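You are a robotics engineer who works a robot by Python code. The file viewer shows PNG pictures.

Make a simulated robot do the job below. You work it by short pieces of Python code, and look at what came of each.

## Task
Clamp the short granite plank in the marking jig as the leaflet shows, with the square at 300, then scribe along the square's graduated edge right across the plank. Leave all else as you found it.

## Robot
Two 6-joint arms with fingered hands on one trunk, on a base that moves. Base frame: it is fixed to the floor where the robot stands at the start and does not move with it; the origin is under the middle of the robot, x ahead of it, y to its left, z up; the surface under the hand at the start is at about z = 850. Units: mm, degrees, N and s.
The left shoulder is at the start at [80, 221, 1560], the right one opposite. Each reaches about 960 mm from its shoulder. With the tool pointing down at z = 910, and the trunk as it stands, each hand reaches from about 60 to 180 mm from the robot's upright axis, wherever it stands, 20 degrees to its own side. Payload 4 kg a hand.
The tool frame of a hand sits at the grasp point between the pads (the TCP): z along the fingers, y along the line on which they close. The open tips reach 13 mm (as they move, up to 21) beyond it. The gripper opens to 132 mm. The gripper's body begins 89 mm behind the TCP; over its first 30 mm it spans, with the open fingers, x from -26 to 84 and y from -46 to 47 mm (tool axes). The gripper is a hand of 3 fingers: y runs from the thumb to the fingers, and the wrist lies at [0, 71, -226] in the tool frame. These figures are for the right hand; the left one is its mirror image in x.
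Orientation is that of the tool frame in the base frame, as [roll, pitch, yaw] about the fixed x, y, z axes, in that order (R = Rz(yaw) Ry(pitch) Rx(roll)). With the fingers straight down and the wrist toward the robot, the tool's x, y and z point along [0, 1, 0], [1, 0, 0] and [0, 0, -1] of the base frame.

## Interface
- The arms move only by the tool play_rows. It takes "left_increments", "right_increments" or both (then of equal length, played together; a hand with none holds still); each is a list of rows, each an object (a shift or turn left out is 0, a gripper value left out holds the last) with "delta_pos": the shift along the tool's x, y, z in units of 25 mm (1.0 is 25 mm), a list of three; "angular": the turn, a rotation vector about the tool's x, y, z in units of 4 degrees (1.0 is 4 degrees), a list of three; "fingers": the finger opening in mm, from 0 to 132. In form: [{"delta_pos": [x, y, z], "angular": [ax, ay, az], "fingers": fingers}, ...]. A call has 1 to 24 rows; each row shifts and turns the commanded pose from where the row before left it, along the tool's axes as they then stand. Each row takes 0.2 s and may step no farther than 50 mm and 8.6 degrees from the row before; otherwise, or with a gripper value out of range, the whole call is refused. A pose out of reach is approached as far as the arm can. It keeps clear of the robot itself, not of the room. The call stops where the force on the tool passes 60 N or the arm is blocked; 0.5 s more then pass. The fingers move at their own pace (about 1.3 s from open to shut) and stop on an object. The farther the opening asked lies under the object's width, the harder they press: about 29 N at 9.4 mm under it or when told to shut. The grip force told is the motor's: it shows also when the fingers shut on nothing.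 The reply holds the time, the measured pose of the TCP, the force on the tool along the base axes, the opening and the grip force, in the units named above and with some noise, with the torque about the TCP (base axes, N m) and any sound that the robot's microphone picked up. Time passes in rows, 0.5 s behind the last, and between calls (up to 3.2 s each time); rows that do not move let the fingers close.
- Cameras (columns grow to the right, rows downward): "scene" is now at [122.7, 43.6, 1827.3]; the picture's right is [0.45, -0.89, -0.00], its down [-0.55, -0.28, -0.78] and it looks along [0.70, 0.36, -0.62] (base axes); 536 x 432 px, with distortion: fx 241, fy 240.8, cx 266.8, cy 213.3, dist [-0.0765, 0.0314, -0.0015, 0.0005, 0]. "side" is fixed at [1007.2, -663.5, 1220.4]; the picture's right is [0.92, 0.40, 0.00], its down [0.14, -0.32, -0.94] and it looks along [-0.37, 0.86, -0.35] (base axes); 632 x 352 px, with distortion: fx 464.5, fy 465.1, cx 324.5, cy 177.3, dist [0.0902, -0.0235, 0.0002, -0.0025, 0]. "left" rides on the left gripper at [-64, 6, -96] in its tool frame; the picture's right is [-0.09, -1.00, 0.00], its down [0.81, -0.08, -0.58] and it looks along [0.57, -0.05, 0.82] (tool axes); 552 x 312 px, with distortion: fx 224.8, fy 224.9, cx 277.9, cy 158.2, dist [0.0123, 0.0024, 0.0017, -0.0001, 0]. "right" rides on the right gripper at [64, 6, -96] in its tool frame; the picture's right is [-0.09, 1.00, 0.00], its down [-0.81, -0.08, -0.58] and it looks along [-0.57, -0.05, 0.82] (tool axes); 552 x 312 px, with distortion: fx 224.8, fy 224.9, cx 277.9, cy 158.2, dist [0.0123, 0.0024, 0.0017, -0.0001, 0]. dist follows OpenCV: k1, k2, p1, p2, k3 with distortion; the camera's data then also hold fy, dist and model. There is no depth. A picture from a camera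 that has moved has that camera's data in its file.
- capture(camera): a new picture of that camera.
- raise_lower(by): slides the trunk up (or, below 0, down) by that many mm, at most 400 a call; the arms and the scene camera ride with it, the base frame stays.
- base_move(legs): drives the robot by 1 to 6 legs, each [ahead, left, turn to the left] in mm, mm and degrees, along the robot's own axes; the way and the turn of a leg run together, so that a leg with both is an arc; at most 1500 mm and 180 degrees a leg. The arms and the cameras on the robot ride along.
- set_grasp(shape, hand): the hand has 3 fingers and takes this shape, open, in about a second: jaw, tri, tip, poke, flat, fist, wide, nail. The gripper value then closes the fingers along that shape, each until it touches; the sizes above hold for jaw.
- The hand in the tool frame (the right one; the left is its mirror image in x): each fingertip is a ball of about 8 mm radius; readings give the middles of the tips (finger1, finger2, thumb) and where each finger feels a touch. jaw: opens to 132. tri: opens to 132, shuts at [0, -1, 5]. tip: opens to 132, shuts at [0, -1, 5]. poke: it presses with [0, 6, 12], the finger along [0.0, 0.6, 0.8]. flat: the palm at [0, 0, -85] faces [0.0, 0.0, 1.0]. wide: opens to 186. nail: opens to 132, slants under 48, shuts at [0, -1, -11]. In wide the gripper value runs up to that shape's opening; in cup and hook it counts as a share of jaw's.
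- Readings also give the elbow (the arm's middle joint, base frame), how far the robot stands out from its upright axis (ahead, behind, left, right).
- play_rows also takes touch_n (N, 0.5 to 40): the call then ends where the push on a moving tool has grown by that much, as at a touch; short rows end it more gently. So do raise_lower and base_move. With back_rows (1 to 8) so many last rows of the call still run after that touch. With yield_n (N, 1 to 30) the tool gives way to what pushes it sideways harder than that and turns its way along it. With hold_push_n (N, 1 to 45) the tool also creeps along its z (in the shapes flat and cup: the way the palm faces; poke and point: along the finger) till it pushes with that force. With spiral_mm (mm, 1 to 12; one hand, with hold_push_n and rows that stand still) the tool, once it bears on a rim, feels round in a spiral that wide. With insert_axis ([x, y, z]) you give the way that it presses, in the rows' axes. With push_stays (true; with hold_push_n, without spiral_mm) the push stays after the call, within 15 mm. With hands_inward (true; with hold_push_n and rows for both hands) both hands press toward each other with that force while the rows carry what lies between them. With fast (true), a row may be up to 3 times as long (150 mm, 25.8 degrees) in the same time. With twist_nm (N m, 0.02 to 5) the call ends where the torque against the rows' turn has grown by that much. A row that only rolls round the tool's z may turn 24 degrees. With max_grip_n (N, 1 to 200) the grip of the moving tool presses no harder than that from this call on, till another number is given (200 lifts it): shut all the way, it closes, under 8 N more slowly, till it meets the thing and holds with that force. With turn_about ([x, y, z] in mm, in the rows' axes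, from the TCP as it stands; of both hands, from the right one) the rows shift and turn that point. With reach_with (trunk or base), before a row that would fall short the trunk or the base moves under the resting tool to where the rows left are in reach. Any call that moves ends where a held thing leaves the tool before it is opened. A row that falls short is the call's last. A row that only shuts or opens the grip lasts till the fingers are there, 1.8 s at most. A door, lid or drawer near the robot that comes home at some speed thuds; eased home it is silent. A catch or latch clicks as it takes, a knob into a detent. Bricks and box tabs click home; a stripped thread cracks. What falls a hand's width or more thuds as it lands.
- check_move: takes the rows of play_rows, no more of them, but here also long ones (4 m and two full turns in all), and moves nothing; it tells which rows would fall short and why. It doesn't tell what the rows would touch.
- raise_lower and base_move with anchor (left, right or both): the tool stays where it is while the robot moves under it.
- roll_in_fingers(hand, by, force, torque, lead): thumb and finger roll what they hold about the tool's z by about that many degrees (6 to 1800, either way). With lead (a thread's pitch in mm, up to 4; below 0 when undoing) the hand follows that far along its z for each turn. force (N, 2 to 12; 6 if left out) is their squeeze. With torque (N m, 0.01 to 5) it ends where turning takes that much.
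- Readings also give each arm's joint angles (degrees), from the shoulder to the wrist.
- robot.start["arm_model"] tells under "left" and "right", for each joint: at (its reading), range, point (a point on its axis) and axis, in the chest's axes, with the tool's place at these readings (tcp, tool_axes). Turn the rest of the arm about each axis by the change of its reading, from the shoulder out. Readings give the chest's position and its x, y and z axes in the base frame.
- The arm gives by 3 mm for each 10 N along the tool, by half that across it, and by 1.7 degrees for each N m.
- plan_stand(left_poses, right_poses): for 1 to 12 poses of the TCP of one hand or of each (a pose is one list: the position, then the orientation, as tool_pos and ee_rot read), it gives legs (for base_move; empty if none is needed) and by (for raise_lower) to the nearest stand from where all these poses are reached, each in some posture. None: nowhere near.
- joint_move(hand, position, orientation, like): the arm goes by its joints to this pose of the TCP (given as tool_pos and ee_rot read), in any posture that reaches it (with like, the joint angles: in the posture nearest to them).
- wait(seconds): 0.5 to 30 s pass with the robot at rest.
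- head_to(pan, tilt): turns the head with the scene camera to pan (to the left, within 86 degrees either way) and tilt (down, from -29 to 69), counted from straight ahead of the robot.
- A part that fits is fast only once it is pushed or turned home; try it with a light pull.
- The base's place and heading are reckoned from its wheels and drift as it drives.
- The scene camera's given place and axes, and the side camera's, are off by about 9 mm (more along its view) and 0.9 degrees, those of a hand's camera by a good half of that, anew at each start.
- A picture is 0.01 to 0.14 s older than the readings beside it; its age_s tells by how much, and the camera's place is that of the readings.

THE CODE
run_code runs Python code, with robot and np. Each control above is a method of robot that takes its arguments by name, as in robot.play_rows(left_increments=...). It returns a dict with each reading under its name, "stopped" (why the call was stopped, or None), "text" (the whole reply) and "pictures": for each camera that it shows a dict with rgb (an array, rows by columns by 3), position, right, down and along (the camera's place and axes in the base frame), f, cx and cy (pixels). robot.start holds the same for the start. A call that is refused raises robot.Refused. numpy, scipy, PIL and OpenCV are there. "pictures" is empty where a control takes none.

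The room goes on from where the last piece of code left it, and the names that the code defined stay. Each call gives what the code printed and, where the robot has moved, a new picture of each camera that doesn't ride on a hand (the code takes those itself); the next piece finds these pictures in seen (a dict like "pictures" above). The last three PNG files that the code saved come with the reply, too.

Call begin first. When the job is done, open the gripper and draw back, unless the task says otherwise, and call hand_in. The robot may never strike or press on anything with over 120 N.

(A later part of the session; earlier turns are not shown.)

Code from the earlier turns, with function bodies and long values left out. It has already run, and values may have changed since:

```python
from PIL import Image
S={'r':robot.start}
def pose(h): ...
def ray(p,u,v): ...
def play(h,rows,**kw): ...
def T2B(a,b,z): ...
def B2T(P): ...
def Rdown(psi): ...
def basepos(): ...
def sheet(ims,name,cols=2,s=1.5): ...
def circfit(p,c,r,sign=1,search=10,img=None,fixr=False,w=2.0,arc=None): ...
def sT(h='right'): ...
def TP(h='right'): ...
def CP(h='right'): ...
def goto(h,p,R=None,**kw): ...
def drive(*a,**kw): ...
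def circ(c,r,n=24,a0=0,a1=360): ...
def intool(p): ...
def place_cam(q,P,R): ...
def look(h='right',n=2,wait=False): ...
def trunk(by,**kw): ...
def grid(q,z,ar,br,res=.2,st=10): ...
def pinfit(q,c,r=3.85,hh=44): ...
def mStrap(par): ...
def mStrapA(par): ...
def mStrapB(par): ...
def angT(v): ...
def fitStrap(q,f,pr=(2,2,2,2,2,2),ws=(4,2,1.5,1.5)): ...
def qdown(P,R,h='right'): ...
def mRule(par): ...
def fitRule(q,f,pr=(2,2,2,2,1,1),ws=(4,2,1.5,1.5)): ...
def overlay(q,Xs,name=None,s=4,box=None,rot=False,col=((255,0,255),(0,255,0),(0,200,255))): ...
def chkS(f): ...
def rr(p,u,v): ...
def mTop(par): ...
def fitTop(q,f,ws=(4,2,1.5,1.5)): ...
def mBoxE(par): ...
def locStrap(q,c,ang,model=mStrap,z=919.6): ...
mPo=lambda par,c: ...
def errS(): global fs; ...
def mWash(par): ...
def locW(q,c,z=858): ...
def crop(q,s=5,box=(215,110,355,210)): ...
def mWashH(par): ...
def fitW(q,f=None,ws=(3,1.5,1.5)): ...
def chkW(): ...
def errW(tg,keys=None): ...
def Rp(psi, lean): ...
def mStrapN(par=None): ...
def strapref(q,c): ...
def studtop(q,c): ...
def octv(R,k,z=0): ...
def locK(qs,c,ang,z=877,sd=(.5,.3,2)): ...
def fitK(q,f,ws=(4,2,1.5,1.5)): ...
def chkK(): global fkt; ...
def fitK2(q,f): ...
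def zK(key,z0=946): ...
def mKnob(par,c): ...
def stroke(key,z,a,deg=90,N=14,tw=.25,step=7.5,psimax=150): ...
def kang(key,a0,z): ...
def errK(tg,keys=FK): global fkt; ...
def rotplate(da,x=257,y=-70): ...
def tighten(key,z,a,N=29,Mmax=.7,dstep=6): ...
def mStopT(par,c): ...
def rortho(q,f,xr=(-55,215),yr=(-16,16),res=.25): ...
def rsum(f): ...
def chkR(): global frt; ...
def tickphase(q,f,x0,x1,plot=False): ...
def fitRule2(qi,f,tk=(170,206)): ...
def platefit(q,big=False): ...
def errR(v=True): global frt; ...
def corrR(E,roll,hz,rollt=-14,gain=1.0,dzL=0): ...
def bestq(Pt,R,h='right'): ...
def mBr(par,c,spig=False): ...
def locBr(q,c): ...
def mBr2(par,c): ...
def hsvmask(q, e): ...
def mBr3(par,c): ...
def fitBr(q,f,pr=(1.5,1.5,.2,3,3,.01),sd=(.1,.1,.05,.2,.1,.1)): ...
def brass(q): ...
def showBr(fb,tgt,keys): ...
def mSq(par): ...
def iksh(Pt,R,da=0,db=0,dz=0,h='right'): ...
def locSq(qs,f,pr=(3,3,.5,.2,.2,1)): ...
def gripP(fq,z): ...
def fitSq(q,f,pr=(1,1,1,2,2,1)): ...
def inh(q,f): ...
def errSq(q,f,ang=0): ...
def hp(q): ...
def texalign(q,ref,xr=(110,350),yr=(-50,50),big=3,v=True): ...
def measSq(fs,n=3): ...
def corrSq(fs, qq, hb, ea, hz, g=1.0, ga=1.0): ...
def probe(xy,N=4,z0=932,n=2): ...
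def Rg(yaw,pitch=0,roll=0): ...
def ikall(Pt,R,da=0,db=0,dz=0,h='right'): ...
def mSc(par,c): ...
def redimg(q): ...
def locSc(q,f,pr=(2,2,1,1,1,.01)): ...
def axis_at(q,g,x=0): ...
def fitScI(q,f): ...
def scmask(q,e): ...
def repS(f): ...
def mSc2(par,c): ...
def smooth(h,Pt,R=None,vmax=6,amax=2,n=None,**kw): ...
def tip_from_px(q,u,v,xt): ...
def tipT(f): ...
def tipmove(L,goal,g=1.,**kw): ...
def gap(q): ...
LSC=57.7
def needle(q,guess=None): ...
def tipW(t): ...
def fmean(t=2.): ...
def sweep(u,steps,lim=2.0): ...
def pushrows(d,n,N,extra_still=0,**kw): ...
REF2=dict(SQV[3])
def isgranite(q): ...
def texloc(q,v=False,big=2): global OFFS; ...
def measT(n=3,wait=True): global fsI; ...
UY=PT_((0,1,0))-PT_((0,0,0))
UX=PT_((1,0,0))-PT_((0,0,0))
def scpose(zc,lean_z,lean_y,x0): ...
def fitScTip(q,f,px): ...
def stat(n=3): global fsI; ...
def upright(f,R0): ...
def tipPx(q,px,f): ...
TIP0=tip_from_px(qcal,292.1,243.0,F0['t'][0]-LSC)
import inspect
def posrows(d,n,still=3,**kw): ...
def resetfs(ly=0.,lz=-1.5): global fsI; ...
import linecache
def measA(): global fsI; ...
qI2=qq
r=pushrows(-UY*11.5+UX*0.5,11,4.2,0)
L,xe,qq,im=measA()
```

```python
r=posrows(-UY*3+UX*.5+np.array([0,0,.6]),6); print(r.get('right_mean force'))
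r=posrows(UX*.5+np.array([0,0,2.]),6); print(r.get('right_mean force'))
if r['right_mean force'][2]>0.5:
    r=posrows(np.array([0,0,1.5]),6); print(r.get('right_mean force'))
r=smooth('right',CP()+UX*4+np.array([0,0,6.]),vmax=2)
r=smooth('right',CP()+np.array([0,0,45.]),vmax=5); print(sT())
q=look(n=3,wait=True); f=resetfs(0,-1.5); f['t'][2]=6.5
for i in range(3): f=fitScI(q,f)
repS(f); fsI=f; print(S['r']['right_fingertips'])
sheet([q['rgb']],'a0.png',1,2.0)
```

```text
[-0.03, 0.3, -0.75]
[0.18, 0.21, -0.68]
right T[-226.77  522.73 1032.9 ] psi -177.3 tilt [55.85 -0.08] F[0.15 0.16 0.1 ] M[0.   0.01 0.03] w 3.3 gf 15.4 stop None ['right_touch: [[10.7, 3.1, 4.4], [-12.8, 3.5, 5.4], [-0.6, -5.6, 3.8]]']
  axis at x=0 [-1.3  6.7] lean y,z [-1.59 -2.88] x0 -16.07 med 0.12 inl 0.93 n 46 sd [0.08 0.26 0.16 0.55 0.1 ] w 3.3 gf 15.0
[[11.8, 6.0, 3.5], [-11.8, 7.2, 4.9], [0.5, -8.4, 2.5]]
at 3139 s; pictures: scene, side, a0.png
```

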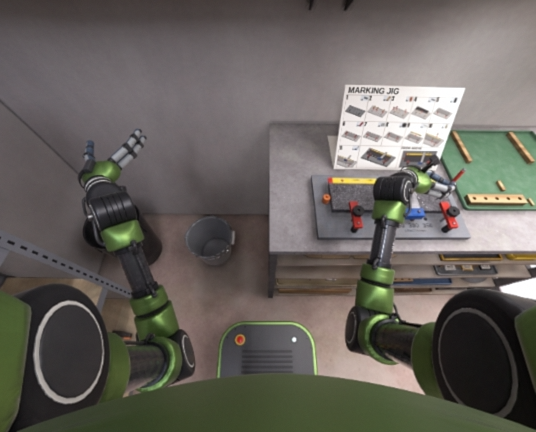

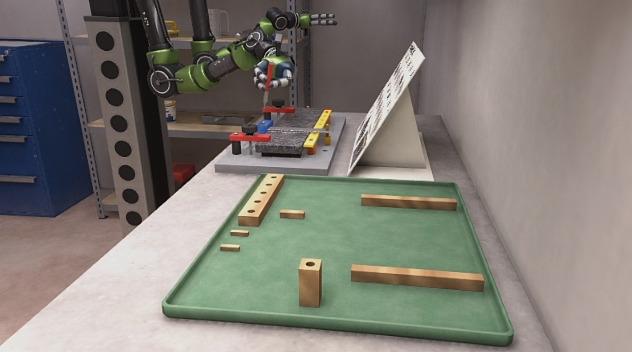

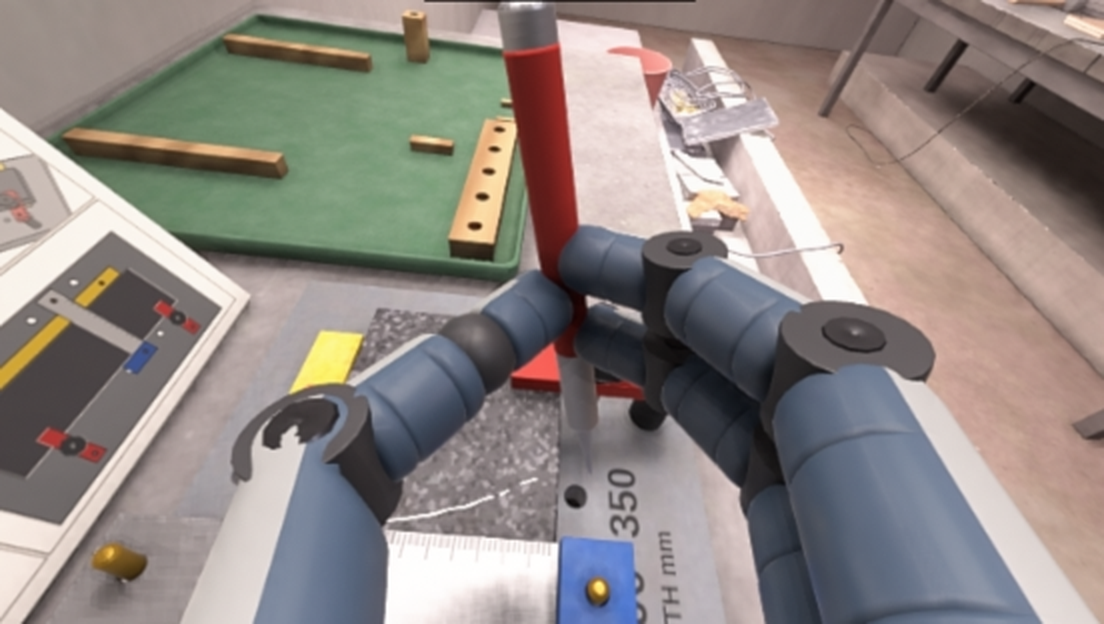

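```python
r=smooth('right',CP()+np.array([0,25,12.]),Rg(-90,4,-12.5),vmax=5,amax=1.5); q=stat()
S['scr']=False
r=drive(-330,10,touch_n=15); q=stat()
print(r['stopped'], basepos(), TP())
a0,b0,_=basepos()
r=smooth('right',np.array([a0+450,b0+600,1045.]),Rg(-55,2,-7),vmax=8,amax=2.5); q=stat()
r=smooth('right',np.array([a0+345,b0+630,1045.]),Rg(-20,0,0),vmax=8,amax=2.5); q=stat(); print(sT())
```

```text
axis at x=0 [-1.3   6.44] lean y,z [-0.78 -2.83] x0 -15.98 med 0.12 inl 0.96 n 47 sd [0.08 0.25 0.16 0.55 0.1 ] w 3.6 gf 15.0
    touch [[11.4, 1.8, 4.1], [-12.1, 3.6, 4.5], [0.0, -6.1, 4.0]] F [-0.23 -0.38 -0.56]
base [-337.3   12.8   -0.1] None []
  axis at x=0 [-0.83  6.87] lean y,z [-0.93 -2.19] x0 -16.09 med 0.14 inl 0.98 n 48 sd [0.08 0.23 0.16 0.57 0.11] w 3.8 gf 14.9
    touch [[11.5, 4.1, 3.8], [-11.9, 4.8, 4.7], [-0.1, -5.2, 2.6]] F [ 0.21  0.53 -0.03]
None (np.float64(-337.3452165581635), np.float64(12.839971391158988), np.float64(-0.10000000000000142)) [ 194.05  557.23 1043.5 ]
  axis at x=0 [-0.86  6.9 ] lean y,z [-0.89 -2.03] x0 -16.16 med 0.11 inl 1.00 n 47 sd [0.07 0.23 0.15 0.53 0.09] w 3.1 gf 15.1
    touch [[12.2, 3.3, 4.3], [-11.5, 3.7, 5.6], [0.0, -5.3, 4.2]] F [-0.14 -0.21 -0.6 ]
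  axis at x=0 [-1.6  10.66] lean y,z [-0.68 -0.28] x0 -17.43 med 0.09 inl 0.98 n 46 sd [0.08 0.44 0.14 0.62 0.1 ] w 1.1 gf 15.2
    touch [[11.4, 1.7, 9.8], [-13.3, 1.5, 10.4], [0.4, -6.5, 11.0]] F [ 0.22 -0.12  0.11]
right T[   8.25  641.89 1043.9 ] psi -109.9 tilt [19.5  53.87] F[ 0.22 -0.12  0.11] M[-0.02  0.01  0.01] w 1.1 gf 15.2 stop None ['right_touch: [[11.4, 1.7, 9.8], [-13.3, 1.5, 10.4], [0.4, -6.5, 11.0]]']
at 3162 s; pictures: scene, side
```

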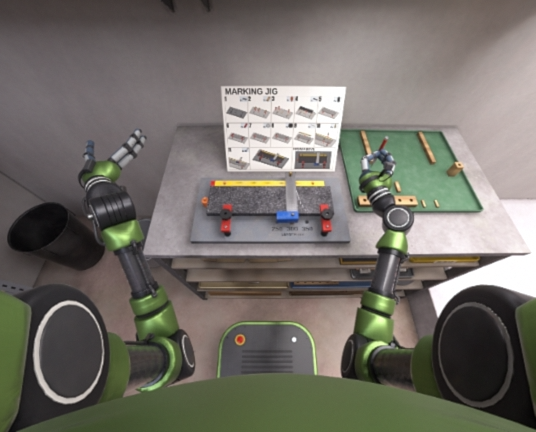

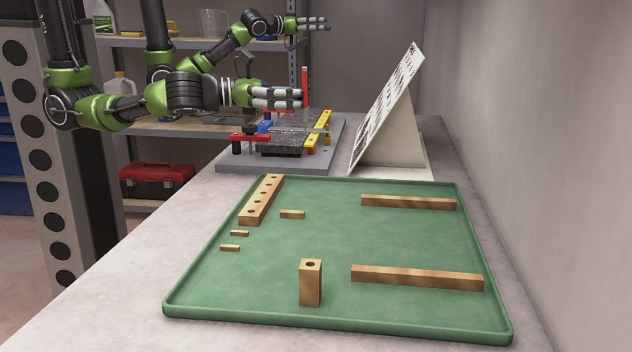

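```python
def quick():
    global fsI
    q=look(n=1); fsI=fitScI(q,fsI); repS(fsI); return q
q0=quick()
r=play('right',[{'delta_pos':[0,0,0]}]*2,max_grip_n=7); print(r['right_grip_width'],r['right_grip_force'],r.get('right_touch'),r['right_fingertips'],r['stopped'])
q1=quick()
r=smooth('right',CP()+[0,-10,-55],vmax=5); print(sT(),r['right_fingertips'])
q2=quick()
sheet([q0['rgb'][:,150:450],q1['rgb'][:,150:450],q2['rgb'][:,150:450]],'a0.png',3,1.6)
```

```text
axis at x=0 [-1.68 11.11] lean y,z [-0.6  -0.41] x0 -17.46 med 0.08 inl 1.00 n 44 sd [0.14 1.04 0.16 0.99 0.14] w 1.1 gf 15.2
1.2 7.5 [[11.4, 2.0, 9.7], [-10.8, 2.2, 9.4], [-1.5, -5.6, 9.7]] [[11.4, 5.4, 4.2], [-12.0, 5.0, 3.5], [-0.6, -5.8, 2.2]] None
  axis at x=0 [-1.78 11.65] lean y,z [-0.33 -0.56] x0 -17.48 med 0.07 inl 1.00 n 44 sd [0.15 1.05 0.16 1.01 0.15] w 1.2 gf 7.5
right T[  7.23 631.76 991.  ] psi -109.8 tilt [19.41 53.91] F[ 0.6   0.97 -1.5 ] M[-0.02 -0.03  0.01] w 1.3 gf 7.0 stop None ['right_touch: [[12.0, 2.0, 10.3], [-11.1, 1.7, 11.2], [0.4, -5.5, 10.9]]'] [[11.4, 5.4, 4.2], [-12.0, 5.0, 3.5], [-0.6, -5.8, 2.2]]
  axis at x=0 [-1.52  9.96] lean y,z [-0.42  2.55] x0 -17.98 med 0.13 inl 0.93 n 45 sd [0.09 0.49 0.13 0.7  0.12] w 1.3 gf 7.0
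at 3167 s; pictures: scene, side, a0.png
```

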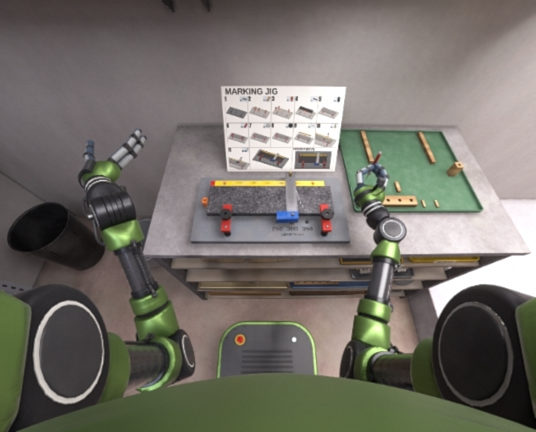

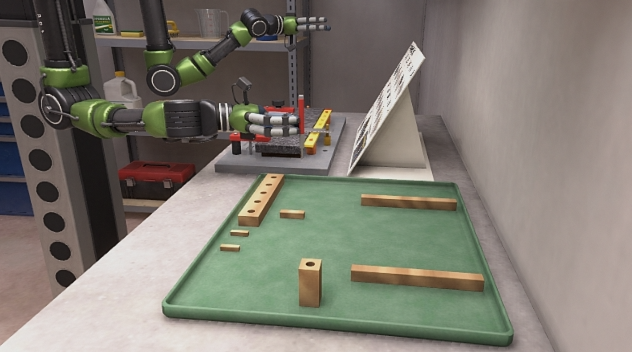

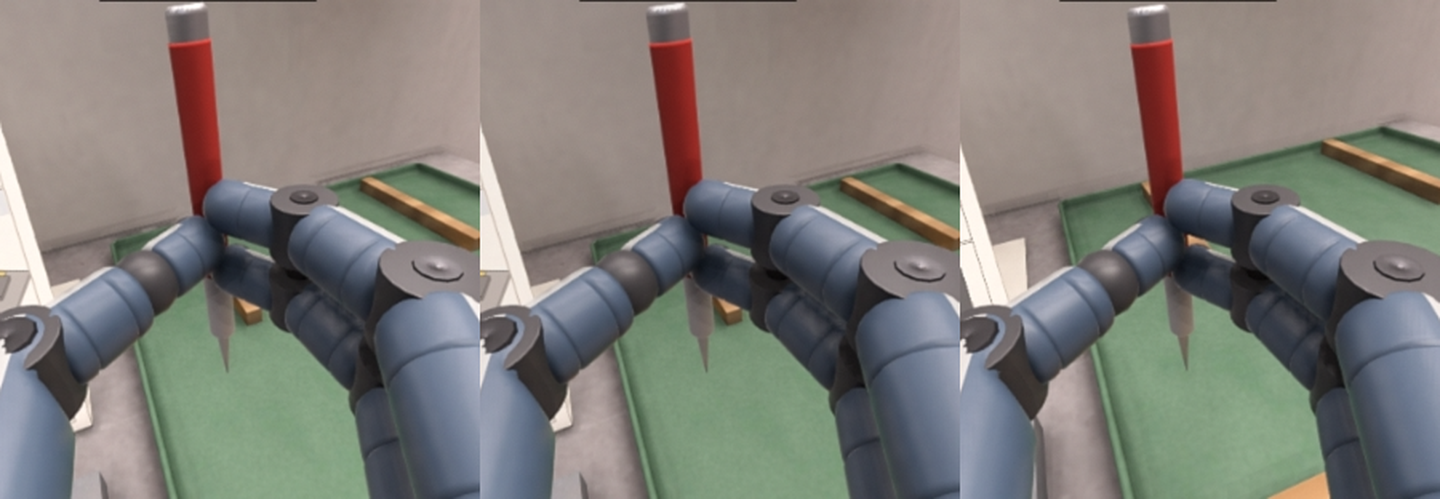

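```python
r=drive(62,23,touch_n=15); print(r['stopped'], basepos(), sT())
q1=quick()
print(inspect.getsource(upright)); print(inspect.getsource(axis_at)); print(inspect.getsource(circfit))
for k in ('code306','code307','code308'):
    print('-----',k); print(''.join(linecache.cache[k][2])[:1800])
print([o for o in ikall((400,702,935),Rg(-20,0,0)) if o[0][5]<0],[o for o in ikall((400,702,935),Rg(-20,0,0),0,0,80) if o[0][5]<0], B2T(r['right_elbow']))
sheet([q1['rgb']],'a0.png',1,2.0)
```

```text
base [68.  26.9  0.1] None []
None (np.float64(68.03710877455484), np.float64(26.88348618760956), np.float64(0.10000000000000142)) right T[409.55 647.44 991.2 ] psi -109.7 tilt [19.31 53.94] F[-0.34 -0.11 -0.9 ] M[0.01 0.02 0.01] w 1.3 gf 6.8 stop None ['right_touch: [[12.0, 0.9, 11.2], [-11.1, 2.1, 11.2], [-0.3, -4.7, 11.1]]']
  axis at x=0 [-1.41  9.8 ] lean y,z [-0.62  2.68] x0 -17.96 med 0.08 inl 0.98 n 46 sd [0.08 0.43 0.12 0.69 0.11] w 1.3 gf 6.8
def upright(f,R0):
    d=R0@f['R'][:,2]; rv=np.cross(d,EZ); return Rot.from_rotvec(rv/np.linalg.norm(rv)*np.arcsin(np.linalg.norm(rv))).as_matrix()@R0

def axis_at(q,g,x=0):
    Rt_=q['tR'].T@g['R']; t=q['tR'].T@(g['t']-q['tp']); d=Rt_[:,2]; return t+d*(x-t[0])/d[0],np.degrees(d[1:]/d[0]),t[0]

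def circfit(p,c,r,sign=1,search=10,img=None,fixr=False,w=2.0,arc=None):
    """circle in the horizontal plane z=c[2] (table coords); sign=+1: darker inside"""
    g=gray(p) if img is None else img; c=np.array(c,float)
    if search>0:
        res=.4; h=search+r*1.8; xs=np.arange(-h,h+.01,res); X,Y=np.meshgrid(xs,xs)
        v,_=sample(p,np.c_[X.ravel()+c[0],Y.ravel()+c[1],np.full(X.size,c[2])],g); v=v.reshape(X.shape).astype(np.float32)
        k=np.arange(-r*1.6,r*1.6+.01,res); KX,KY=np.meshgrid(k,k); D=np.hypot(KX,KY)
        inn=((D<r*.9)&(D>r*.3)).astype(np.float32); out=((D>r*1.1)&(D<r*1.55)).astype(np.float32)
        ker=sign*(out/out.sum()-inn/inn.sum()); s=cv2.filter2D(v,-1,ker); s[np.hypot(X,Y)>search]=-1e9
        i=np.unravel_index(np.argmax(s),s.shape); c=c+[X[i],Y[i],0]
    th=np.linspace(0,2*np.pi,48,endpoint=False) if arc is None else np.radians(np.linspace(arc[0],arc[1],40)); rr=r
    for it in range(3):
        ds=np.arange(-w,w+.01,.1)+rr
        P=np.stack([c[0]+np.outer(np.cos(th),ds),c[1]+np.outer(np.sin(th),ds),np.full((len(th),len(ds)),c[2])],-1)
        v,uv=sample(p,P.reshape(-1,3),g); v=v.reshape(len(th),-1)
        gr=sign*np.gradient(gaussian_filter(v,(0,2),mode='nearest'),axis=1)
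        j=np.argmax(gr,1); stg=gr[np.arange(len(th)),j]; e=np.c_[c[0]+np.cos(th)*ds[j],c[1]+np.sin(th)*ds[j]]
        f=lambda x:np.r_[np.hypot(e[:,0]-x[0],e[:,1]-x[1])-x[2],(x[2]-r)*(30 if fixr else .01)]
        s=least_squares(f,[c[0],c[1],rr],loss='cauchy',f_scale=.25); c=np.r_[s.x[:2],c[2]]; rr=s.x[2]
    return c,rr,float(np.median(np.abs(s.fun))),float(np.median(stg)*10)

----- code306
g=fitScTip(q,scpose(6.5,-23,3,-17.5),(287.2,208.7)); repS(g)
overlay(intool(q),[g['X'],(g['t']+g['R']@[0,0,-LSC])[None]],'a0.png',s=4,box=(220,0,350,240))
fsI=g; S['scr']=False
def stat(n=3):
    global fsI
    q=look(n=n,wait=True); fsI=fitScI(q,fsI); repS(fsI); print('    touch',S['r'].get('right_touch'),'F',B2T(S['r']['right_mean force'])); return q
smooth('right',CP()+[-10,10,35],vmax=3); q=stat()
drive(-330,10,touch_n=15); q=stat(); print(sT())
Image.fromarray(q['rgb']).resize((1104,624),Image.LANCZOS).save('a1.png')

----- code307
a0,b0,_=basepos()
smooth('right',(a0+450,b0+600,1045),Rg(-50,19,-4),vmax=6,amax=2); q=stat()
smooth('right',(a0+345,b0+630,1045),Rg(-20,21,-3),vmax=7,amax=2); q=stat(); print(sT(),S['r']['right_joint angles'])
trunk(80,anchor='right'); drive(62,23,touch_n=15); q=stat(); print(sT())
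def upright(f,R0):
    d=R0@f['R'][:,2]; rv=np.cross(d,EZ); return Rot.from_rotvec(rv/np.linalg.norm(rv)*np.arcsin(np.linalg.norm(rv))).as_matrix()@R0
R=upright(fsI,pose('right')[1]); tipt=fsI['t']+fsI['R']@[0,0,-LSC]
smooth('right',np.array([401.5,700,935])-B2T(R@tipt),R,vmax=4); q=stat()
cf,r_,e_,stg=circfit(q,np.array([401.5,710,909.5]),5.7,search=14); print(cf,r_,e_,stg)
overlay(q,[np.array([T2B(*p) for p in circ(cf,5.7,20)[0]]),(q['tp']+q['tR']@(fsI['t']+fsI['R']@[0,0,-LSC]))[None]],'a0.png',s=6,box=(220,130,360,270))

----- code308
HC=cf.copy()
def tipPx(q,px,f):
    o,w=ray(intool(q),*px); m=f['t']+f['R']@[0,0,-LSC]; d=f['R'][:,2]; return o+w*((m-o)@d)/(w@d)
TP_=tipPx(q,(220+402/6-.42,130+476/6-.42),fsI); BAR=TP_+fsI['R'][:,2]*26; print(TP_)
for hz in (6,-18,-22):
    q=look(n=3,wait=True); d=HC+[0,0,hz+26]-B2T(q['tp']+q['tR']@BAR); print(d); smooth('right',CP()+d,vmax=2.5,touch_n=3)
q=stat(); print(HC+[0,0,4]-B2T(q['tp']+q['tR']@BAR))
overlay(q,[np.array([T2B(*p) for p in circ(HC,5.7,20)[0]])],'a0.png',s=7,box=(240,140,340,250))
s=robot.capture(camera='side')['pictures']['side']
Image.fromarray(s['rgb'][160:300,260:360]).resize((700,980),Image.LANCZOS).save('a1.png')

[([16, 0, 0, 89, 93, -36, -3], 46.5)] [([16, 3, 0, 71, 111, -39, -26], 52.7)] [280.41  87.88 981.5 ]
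at 3176 s; pictures: scene, side, a0.png
```

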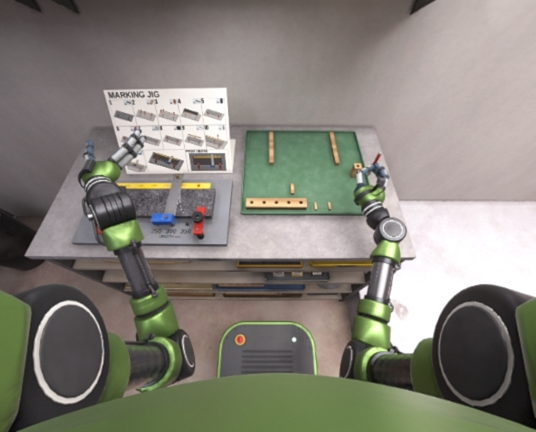

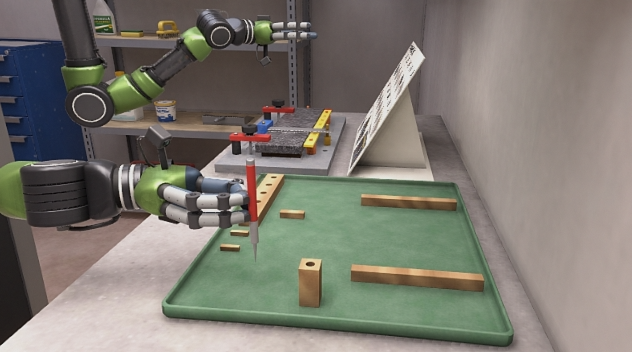

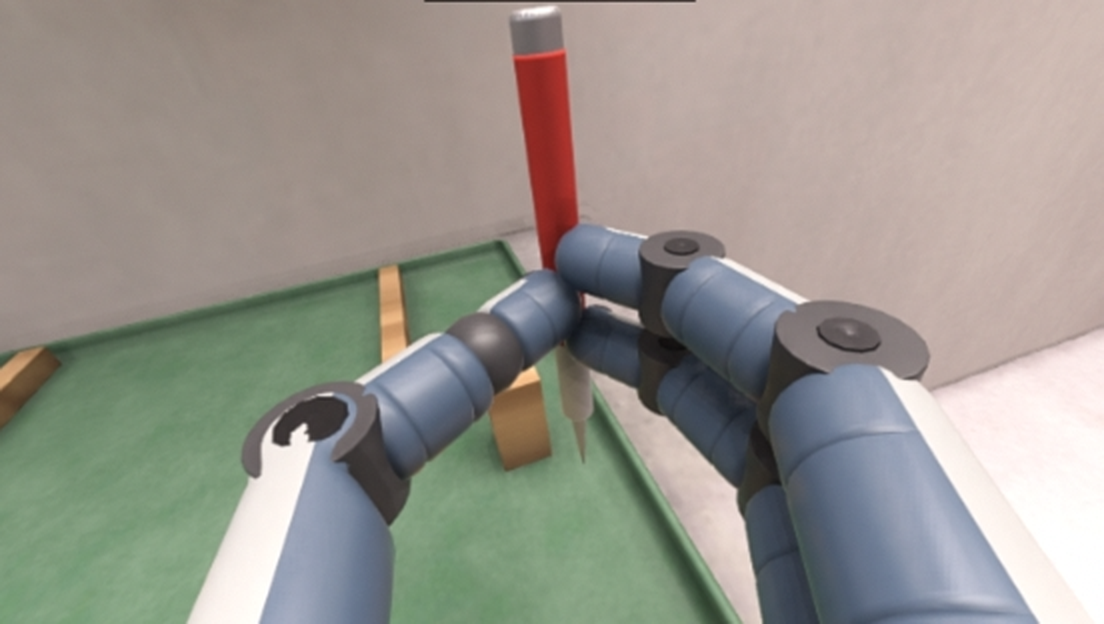

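```python
q=look(n=4,wait=True)
g=fitScTip(q,fsI,(291.5,231.3)); repS(g); fsI=g
tipt=fsI['t']+fsI['R']@[0,0,-LSC]; print(tipt)
R=pose('right')[1]
smooth('right',CP()+[0,0,22],vmax=3)
smooth('right',np.array([399,696,937])-B2T(R@tipt),vmax=3); print(sT())
q=look(n=4,wait=True); fsI=fitScI(q,fsI); repS(fsI)
cf,r_,e_,stg=circfit(q,np.array([401.5,712,909.5]),5.7,search=14); print(cf,r_,e_,stg)
overlay(q,[np.array([T2B(*p) for p in circ(cf,5.7,20)[0]]),(q['tp']+q['tR']@tipt)[None]],'a0.png',s=6,box=(220,130,360,270))
s=robot.capture(camera='side')['pictures']['side']
Image.fromarray(s['rgb'][130:300,250:360]).resize((660,1020),Image.LANCZOS).save('a1.png')
```

```text
tip [-75.6   -0.43   5.54] px [292.98 241.25] (291.5, 231.3)
  axis at x=0 [-1.37  9.61] lean y,z [-0.71  3.08] x0 -17.99 med 0.09 inl 0.98 n 46 sd [0.08 0.39 0.12 0.71 0.11] w 1.3 gf 7.1
[-75.6   -0.43   5.54]
right T[ 398.78  689.95 1012.3 ] psi -109.7 tilt [19.31 53.94] F[ 0.07  0.6  -0.4 ] M[-0.    0.02 -0.01] w 1.3 gf 6.6 stop None ['right_touch: [[12.1, 2.5, 10.6], [-11.1, 2.0, 11.3], [0.3, -5.1, 11.6]]']
  axis at x=0 [-1.45 10.55] lean y,z [-0.6   2.14] x0 -17.99 med 0.10 inl 0.98 n 46 sd [0.08 0.45 0.12 0.68 0.11] w 1.3 gf 6.9
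[400.24 727.08 909.5 ] 5.618410699521962 0.02639751459162376 86.44529724121094
at 3184 s; pictures: scene, side, a0.png, a1.png
```

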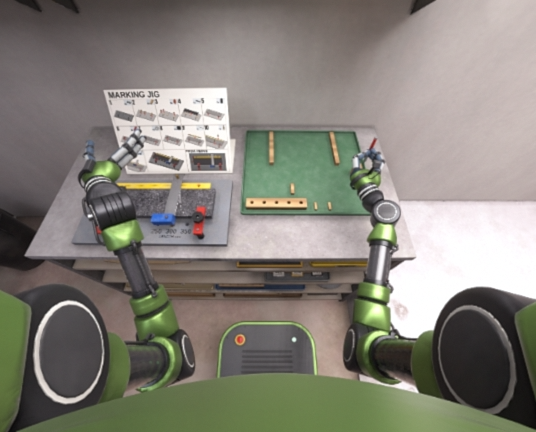

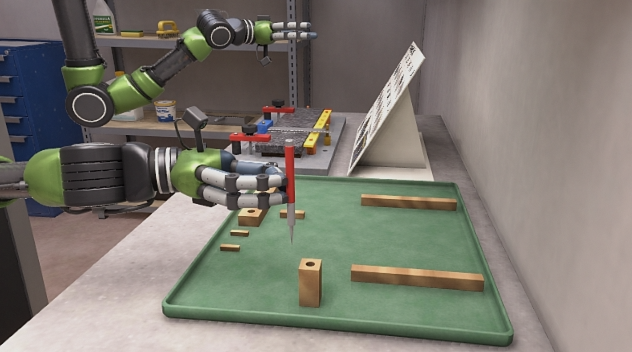

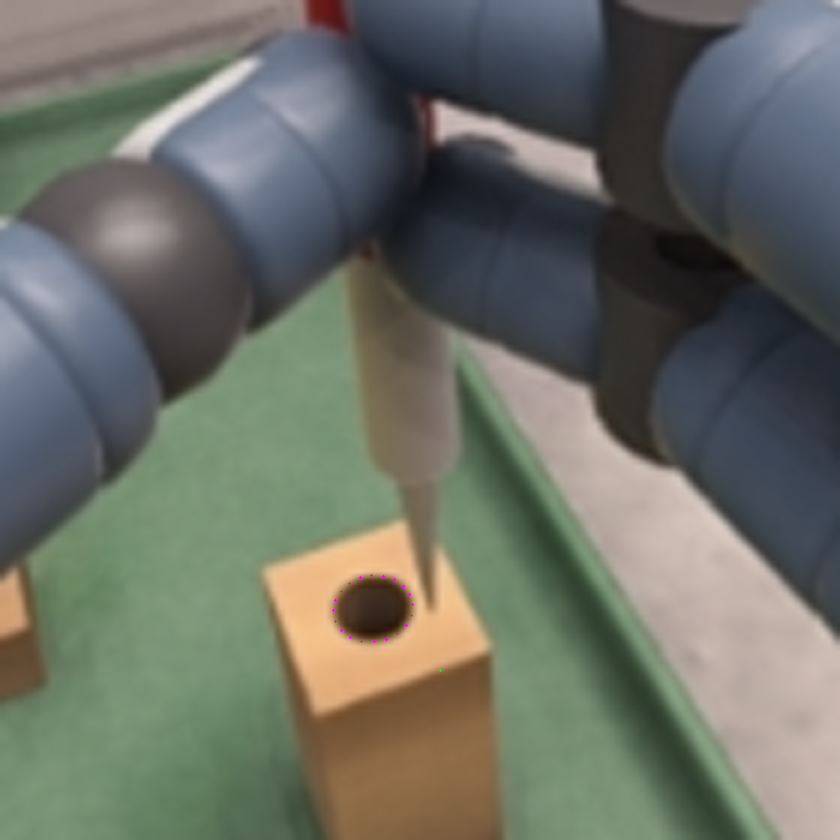

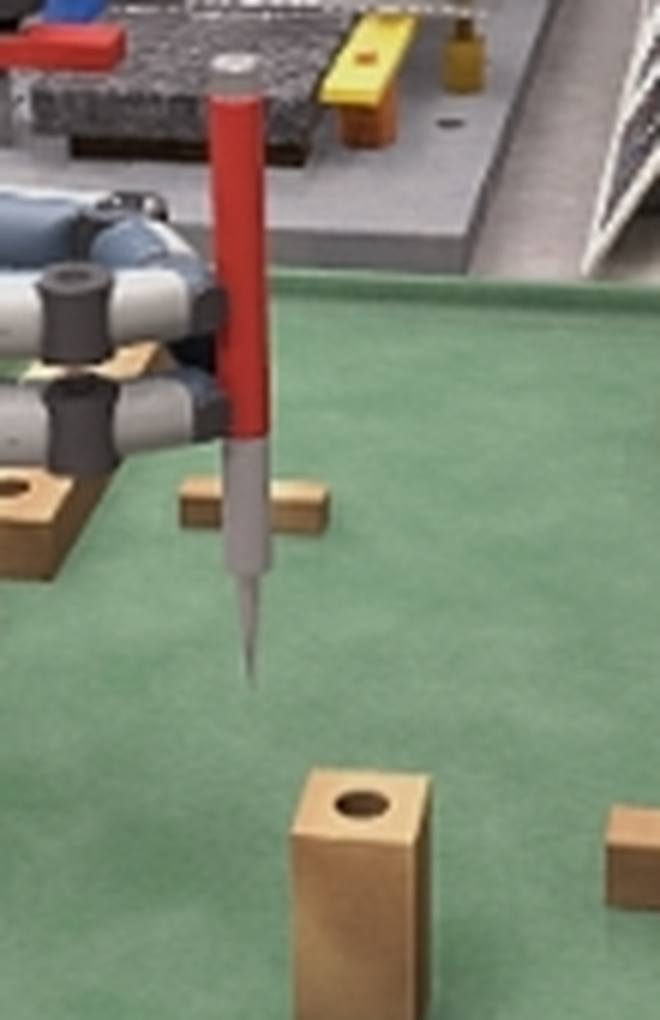

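```python
HC=cf.copy()
o,w=ray(intool(q),291.6,231.9); TP_=o+w*(-76.3-o[0])/w[0]; print(TP_,TIP0)
TPx=np.array([-76.3,TP_[1],min(TP_[2],13.)])
def sidepic(n=3):
    ims=[robot.capture(camera='side')['pictures']['side']['rgb'].astype(float) for i in range(n)]
    return np.mean(ims,0)
def go_tip(hz,off=(0,0),vmax=2.5):
    q=look(n=3,wait=True); d=HC+[off[0],off[1],hz]-B2T(q['tp']+q['tR']@TPx); print(d); return smooth('right',CP()+d,vmax=vmax,touch_n=3)
go_tip(14); go_tip(4,vmax=1.5); print(sT())
def views():
    q=look(n=3,wait=True)
    overlay(q,[np.array([T2B(*p) for p in circ(HC,5.7,20)[0]]),(q['tp']+q['tR']@TPx)[None]],'a0.png',s=7,box=(240,160,340,270))
    s=sidepic(); Image.fromarray(s[200:290,280:340].astype(np.uint8)).resize((660,990),Image.LANCZOS).save('a1.png'); return q,s
q,s=views()
```

```text
[-76.3   -1.11  13.68] [-74.89  -1.07   3.74]
[ -1.58  23.67 -12.08]
[  0.22   0.42 -11.63]
right T[397.41 713.51 990.6 ] psi -109.7 tilt [19.31 53.94] F[-0.35 -0.83  0.3 ] M[ 0.    0.   -0.02] w 1.3 gf 6.9 stop None ['right_touch: [[11.3, 2.1, 10.8], [-11.4, 2.7, 11.5], [0.0, -4.3, 11.1]]']
at 3192 s; pictures: scene, side, a0.png, a1.png
```

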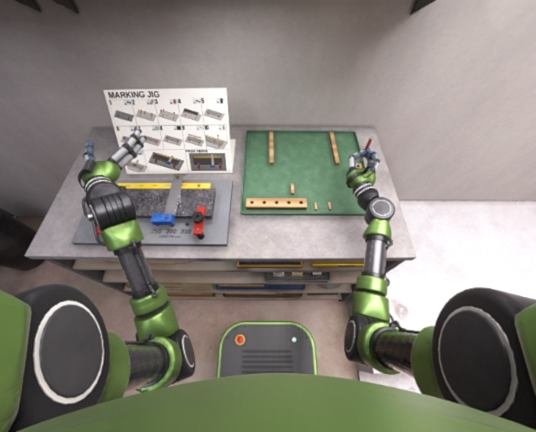

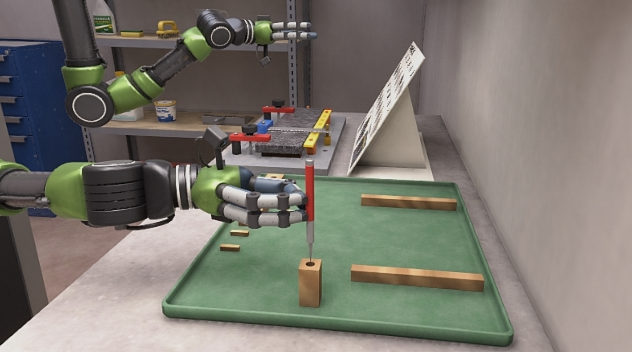

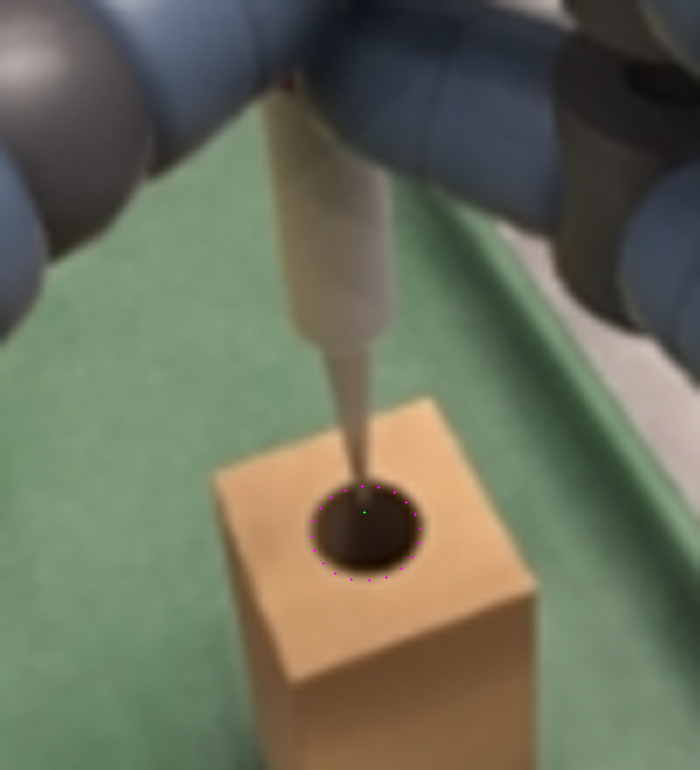

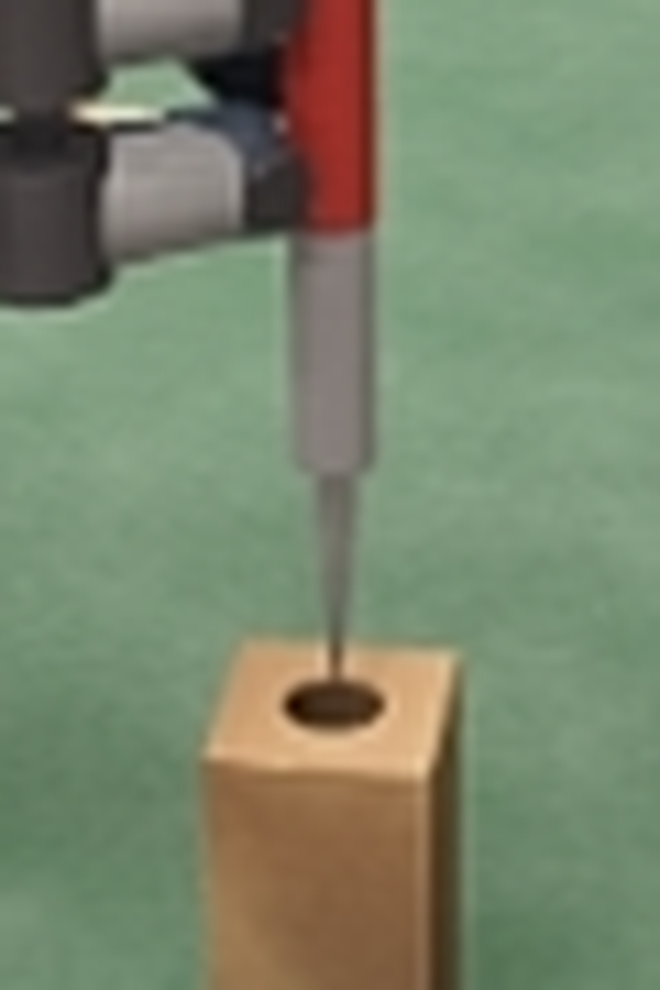

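```python
go_tip(-12,vmax=2); go_tip(-21,vmax=1.5); print(sT())
q,s=views(); print(HC-B2T(q['tp']+q['tR']@TPx))
```

```text
[  0.13   0.73 -16.28]
[ 0.38 -0.84 -8.92]
right T[397.3 714.9 964. ] psi -109.6 tilt [19.22 53.98] F[ 0.41 -0.02 -0.5 ] M[0.02 0.01 0.03] w 1.3 gf 6.9 stop None ['right_touch: [[12.5, 1.2, 10.7], [-11.2, 2.4, 11.1], [0.0, -4.7, 10.9]]']
[ 0.75 -0.3  21.72]
at 3199 s; pictures: scene, side, a0.png, a1.png
```

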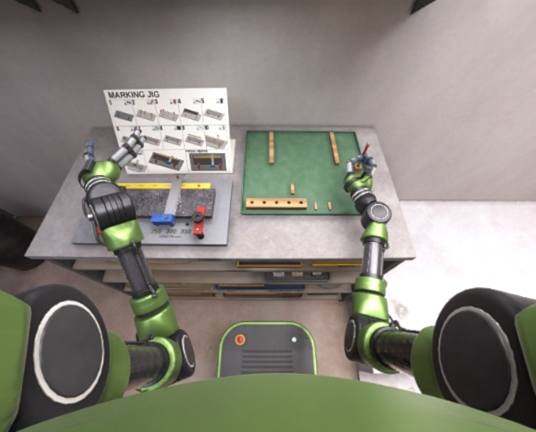

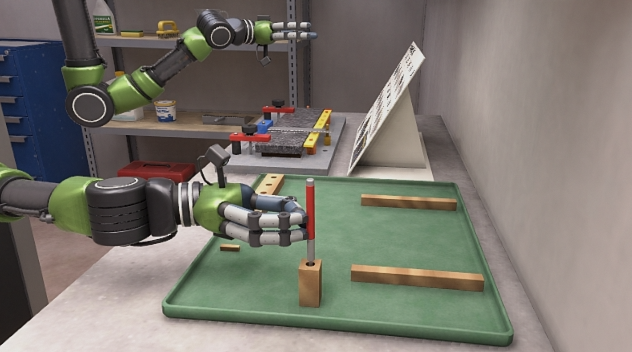

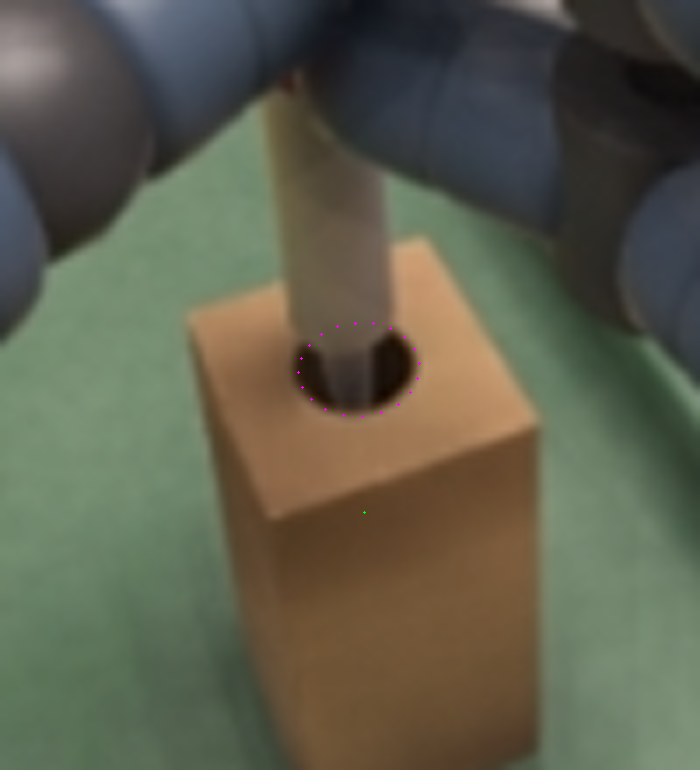

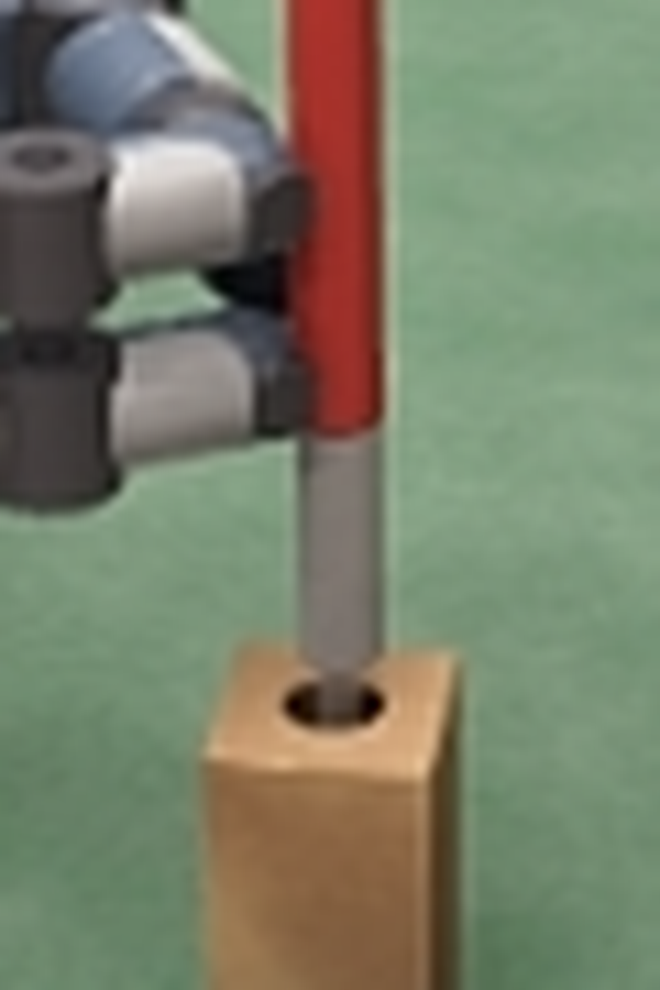

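```python
smooth('right',CP()+[.6,-.9,-2],vmax=1.); z0=TP()[2]
r=pushrows((0,0,0),1,2,20); print(sT(),TP()[2]-z0)
q,s=views()
```

```text
right T[398.51 712.98 948.9 ] psi -109.7 tilt [19.31 53.94] F[-0.12 -0.04  0.03] M[ 0.01 -0.01  0.02] w 0.0 gf 5.4 stop None [] -14.300000000000068
at 3206 s; pictures: scene, side, a0.png, a1.png
```

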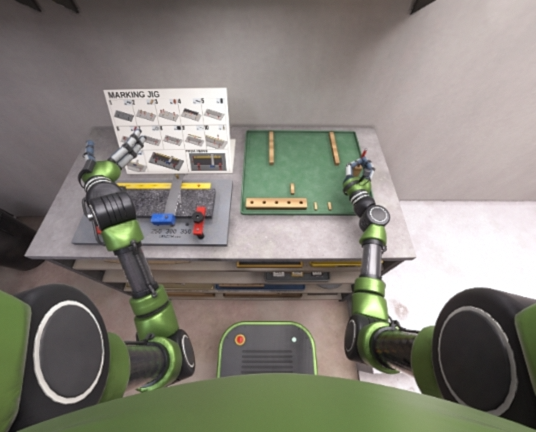

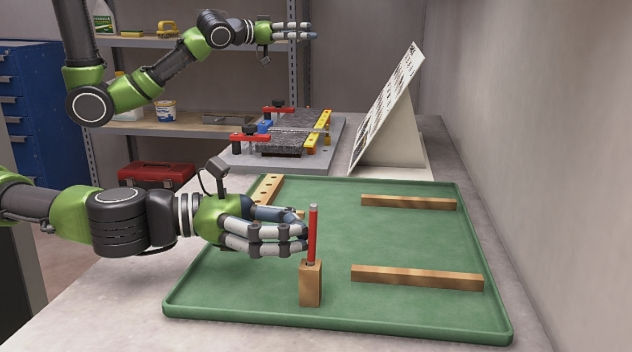

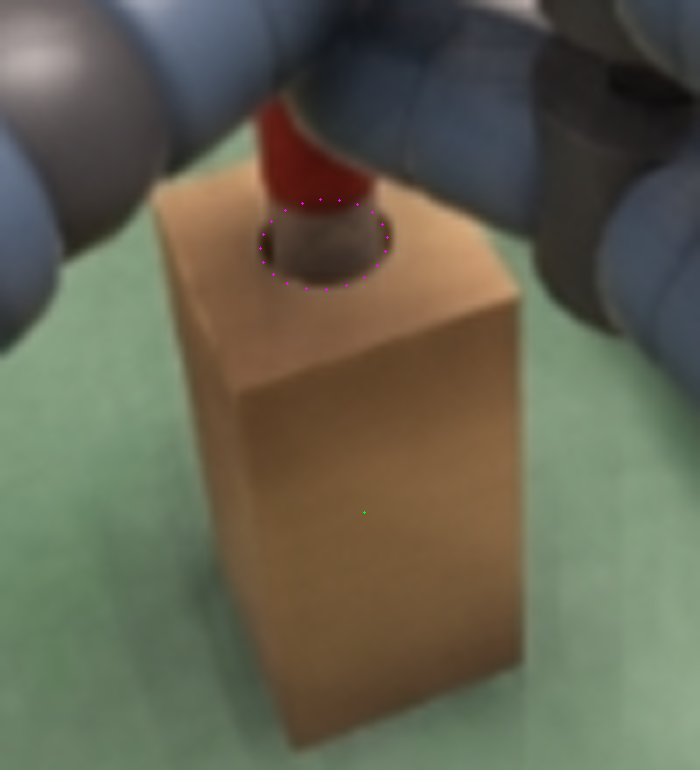

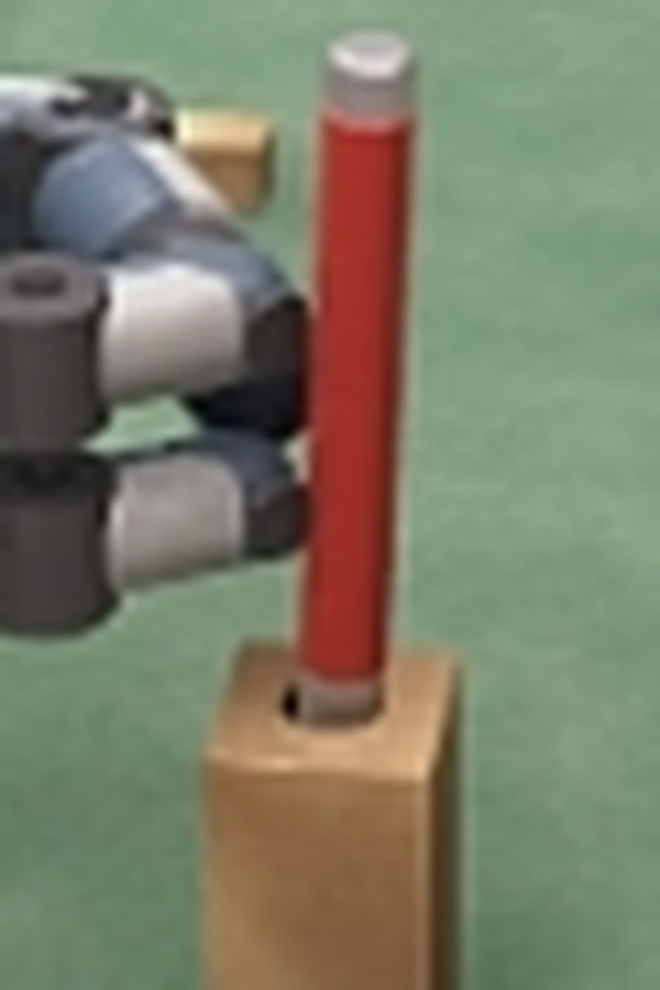

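```python
print(S['r']['text'][-400:])
R=pose('right')[1]; zt=B2T(R[:,2]); zh=np.r_[zt[:2]/np.linalg.norm(zt[:2]),0]
smooth('right',CP()-zh*50+[0,0,8],vmax=5)
smooth('right',CP()-zh*30+[0,0,80],vmax=8)
r=play('right',[{'delta_pos':[0,0,0],'fingers':90}],max_grip_n=200); print(sT())
q=look(n=3,wait=True); sheet([q['rgb']],'a1.png',1,2.0)
r=trunk(80); print(r['chest position'],sT())
P=T2B(-125,578,1000); R=Rdown(-108)
print(ikall((-125,578,1000),R,h='left'))
```

```text
5], [-0.8, -5.3, 1.8]]
right_joint angles: [15.4, 0.3, 0.0, 90.4, 89.3, -35.5, 1.0]
right_elbow: [226.3, -246.1, 982.2]
trunk travel left (down, up): [-611.0, 229.0]
robot x, y, heading: [45.1, -57.5, 16.6]
stands out: [703.0, 290.0, 497.0, 373.0]
chest position: [45.6, -57.6, 1358.0]
chest axes: [[0.9575, 0.2885, -0.0017], [-0.2885, 0.9575, 0.0], [0.0016, 0.0005, 1.0]]
head pan, tilt: [0.0, 60.0]
right T[ 370.75  637.24 1037.4 ] psi -109.6 tilt [19.22 53.98] F[ 0.03  0.01 -0.01] M[ 0.04  0.02 -0.01] w 90.0 gf 0.1 stop None []
trunk 1437.9 None []
[45.2, -58.7, 1437.9] right T[ 370.21  638.24 1116.7 ] psi -109.7 tilt [19.31 53.94] F[ 0.96 -0.28 -0.1 ] M[ 0.02 -0.01 -0.03] w 90.0 gf 0.1 stop None []
[([-12, 17, 0, 102, 138, 108, 66], 6.8), ([-12, 17, 0, 102, -42, -108, -114], 6.8)]
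at 3216 s; pictures: scene, side, a1.png
```

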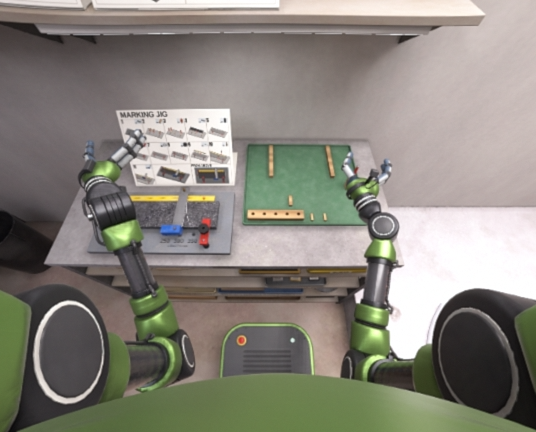

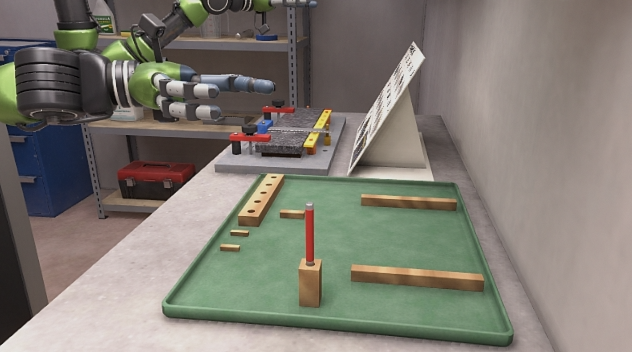

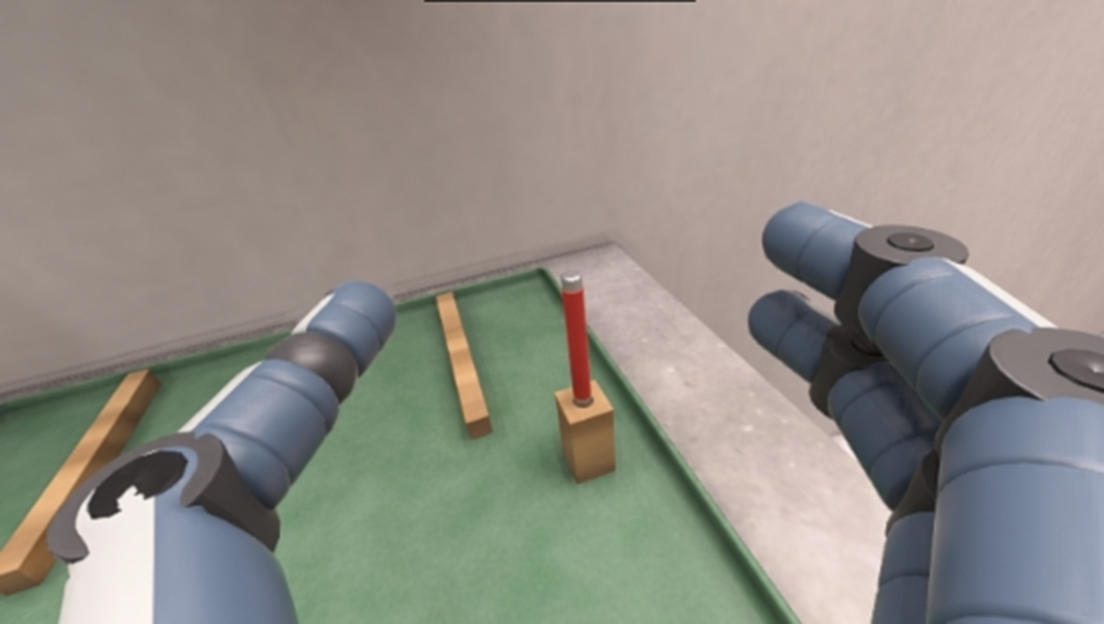

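```python
P=T2B(-200,560,1000); R=Rdown(-108)
r=goto('left',P,R,q=qdown(P,R,'left'),zmin=975); print(r['stopped'],B2T(pose('left')[0]))
gs=[]; qs=[]
for Pt in ((-125,545,978),(-135,600,975)):
    r=smooth('left',np.array(Pt,float),vmax=10); print(r['stopped'])
    q=look('left',n=8,wait=True); q['noHM']=True
    q0=place_cam(q,q['tp']+T2B(-5,-18,0),q['tR']); q0['noHM']=True
    qq=texalign(q0,REF2,xr=(305,400),yr=(-52,52),big=12); qs.append(qq)
    gs.append(grid(qq,908,(-260,-210),(485,625),res=.14))
sheet(gs+[grid(qI2,908,(-260,-210),(485,625),res=.14)],'a0.png',3,1.0); sheet([qs[0]['rgb']],'a1.png',1,2.4)
```

```text
None [-198.12  560.66 1000.  ]
None
  tex [ 0.84  1.82 -0.   -0.01  0.11 -0.18] n 4374 ncc 0.91
None
  tex [ 1.04  2.31  0.06  0.02 -0.01 -0.09] n 3288 ncc 0.93
at 3226 s; pictures: scene, side, a0.png, a1.png
```

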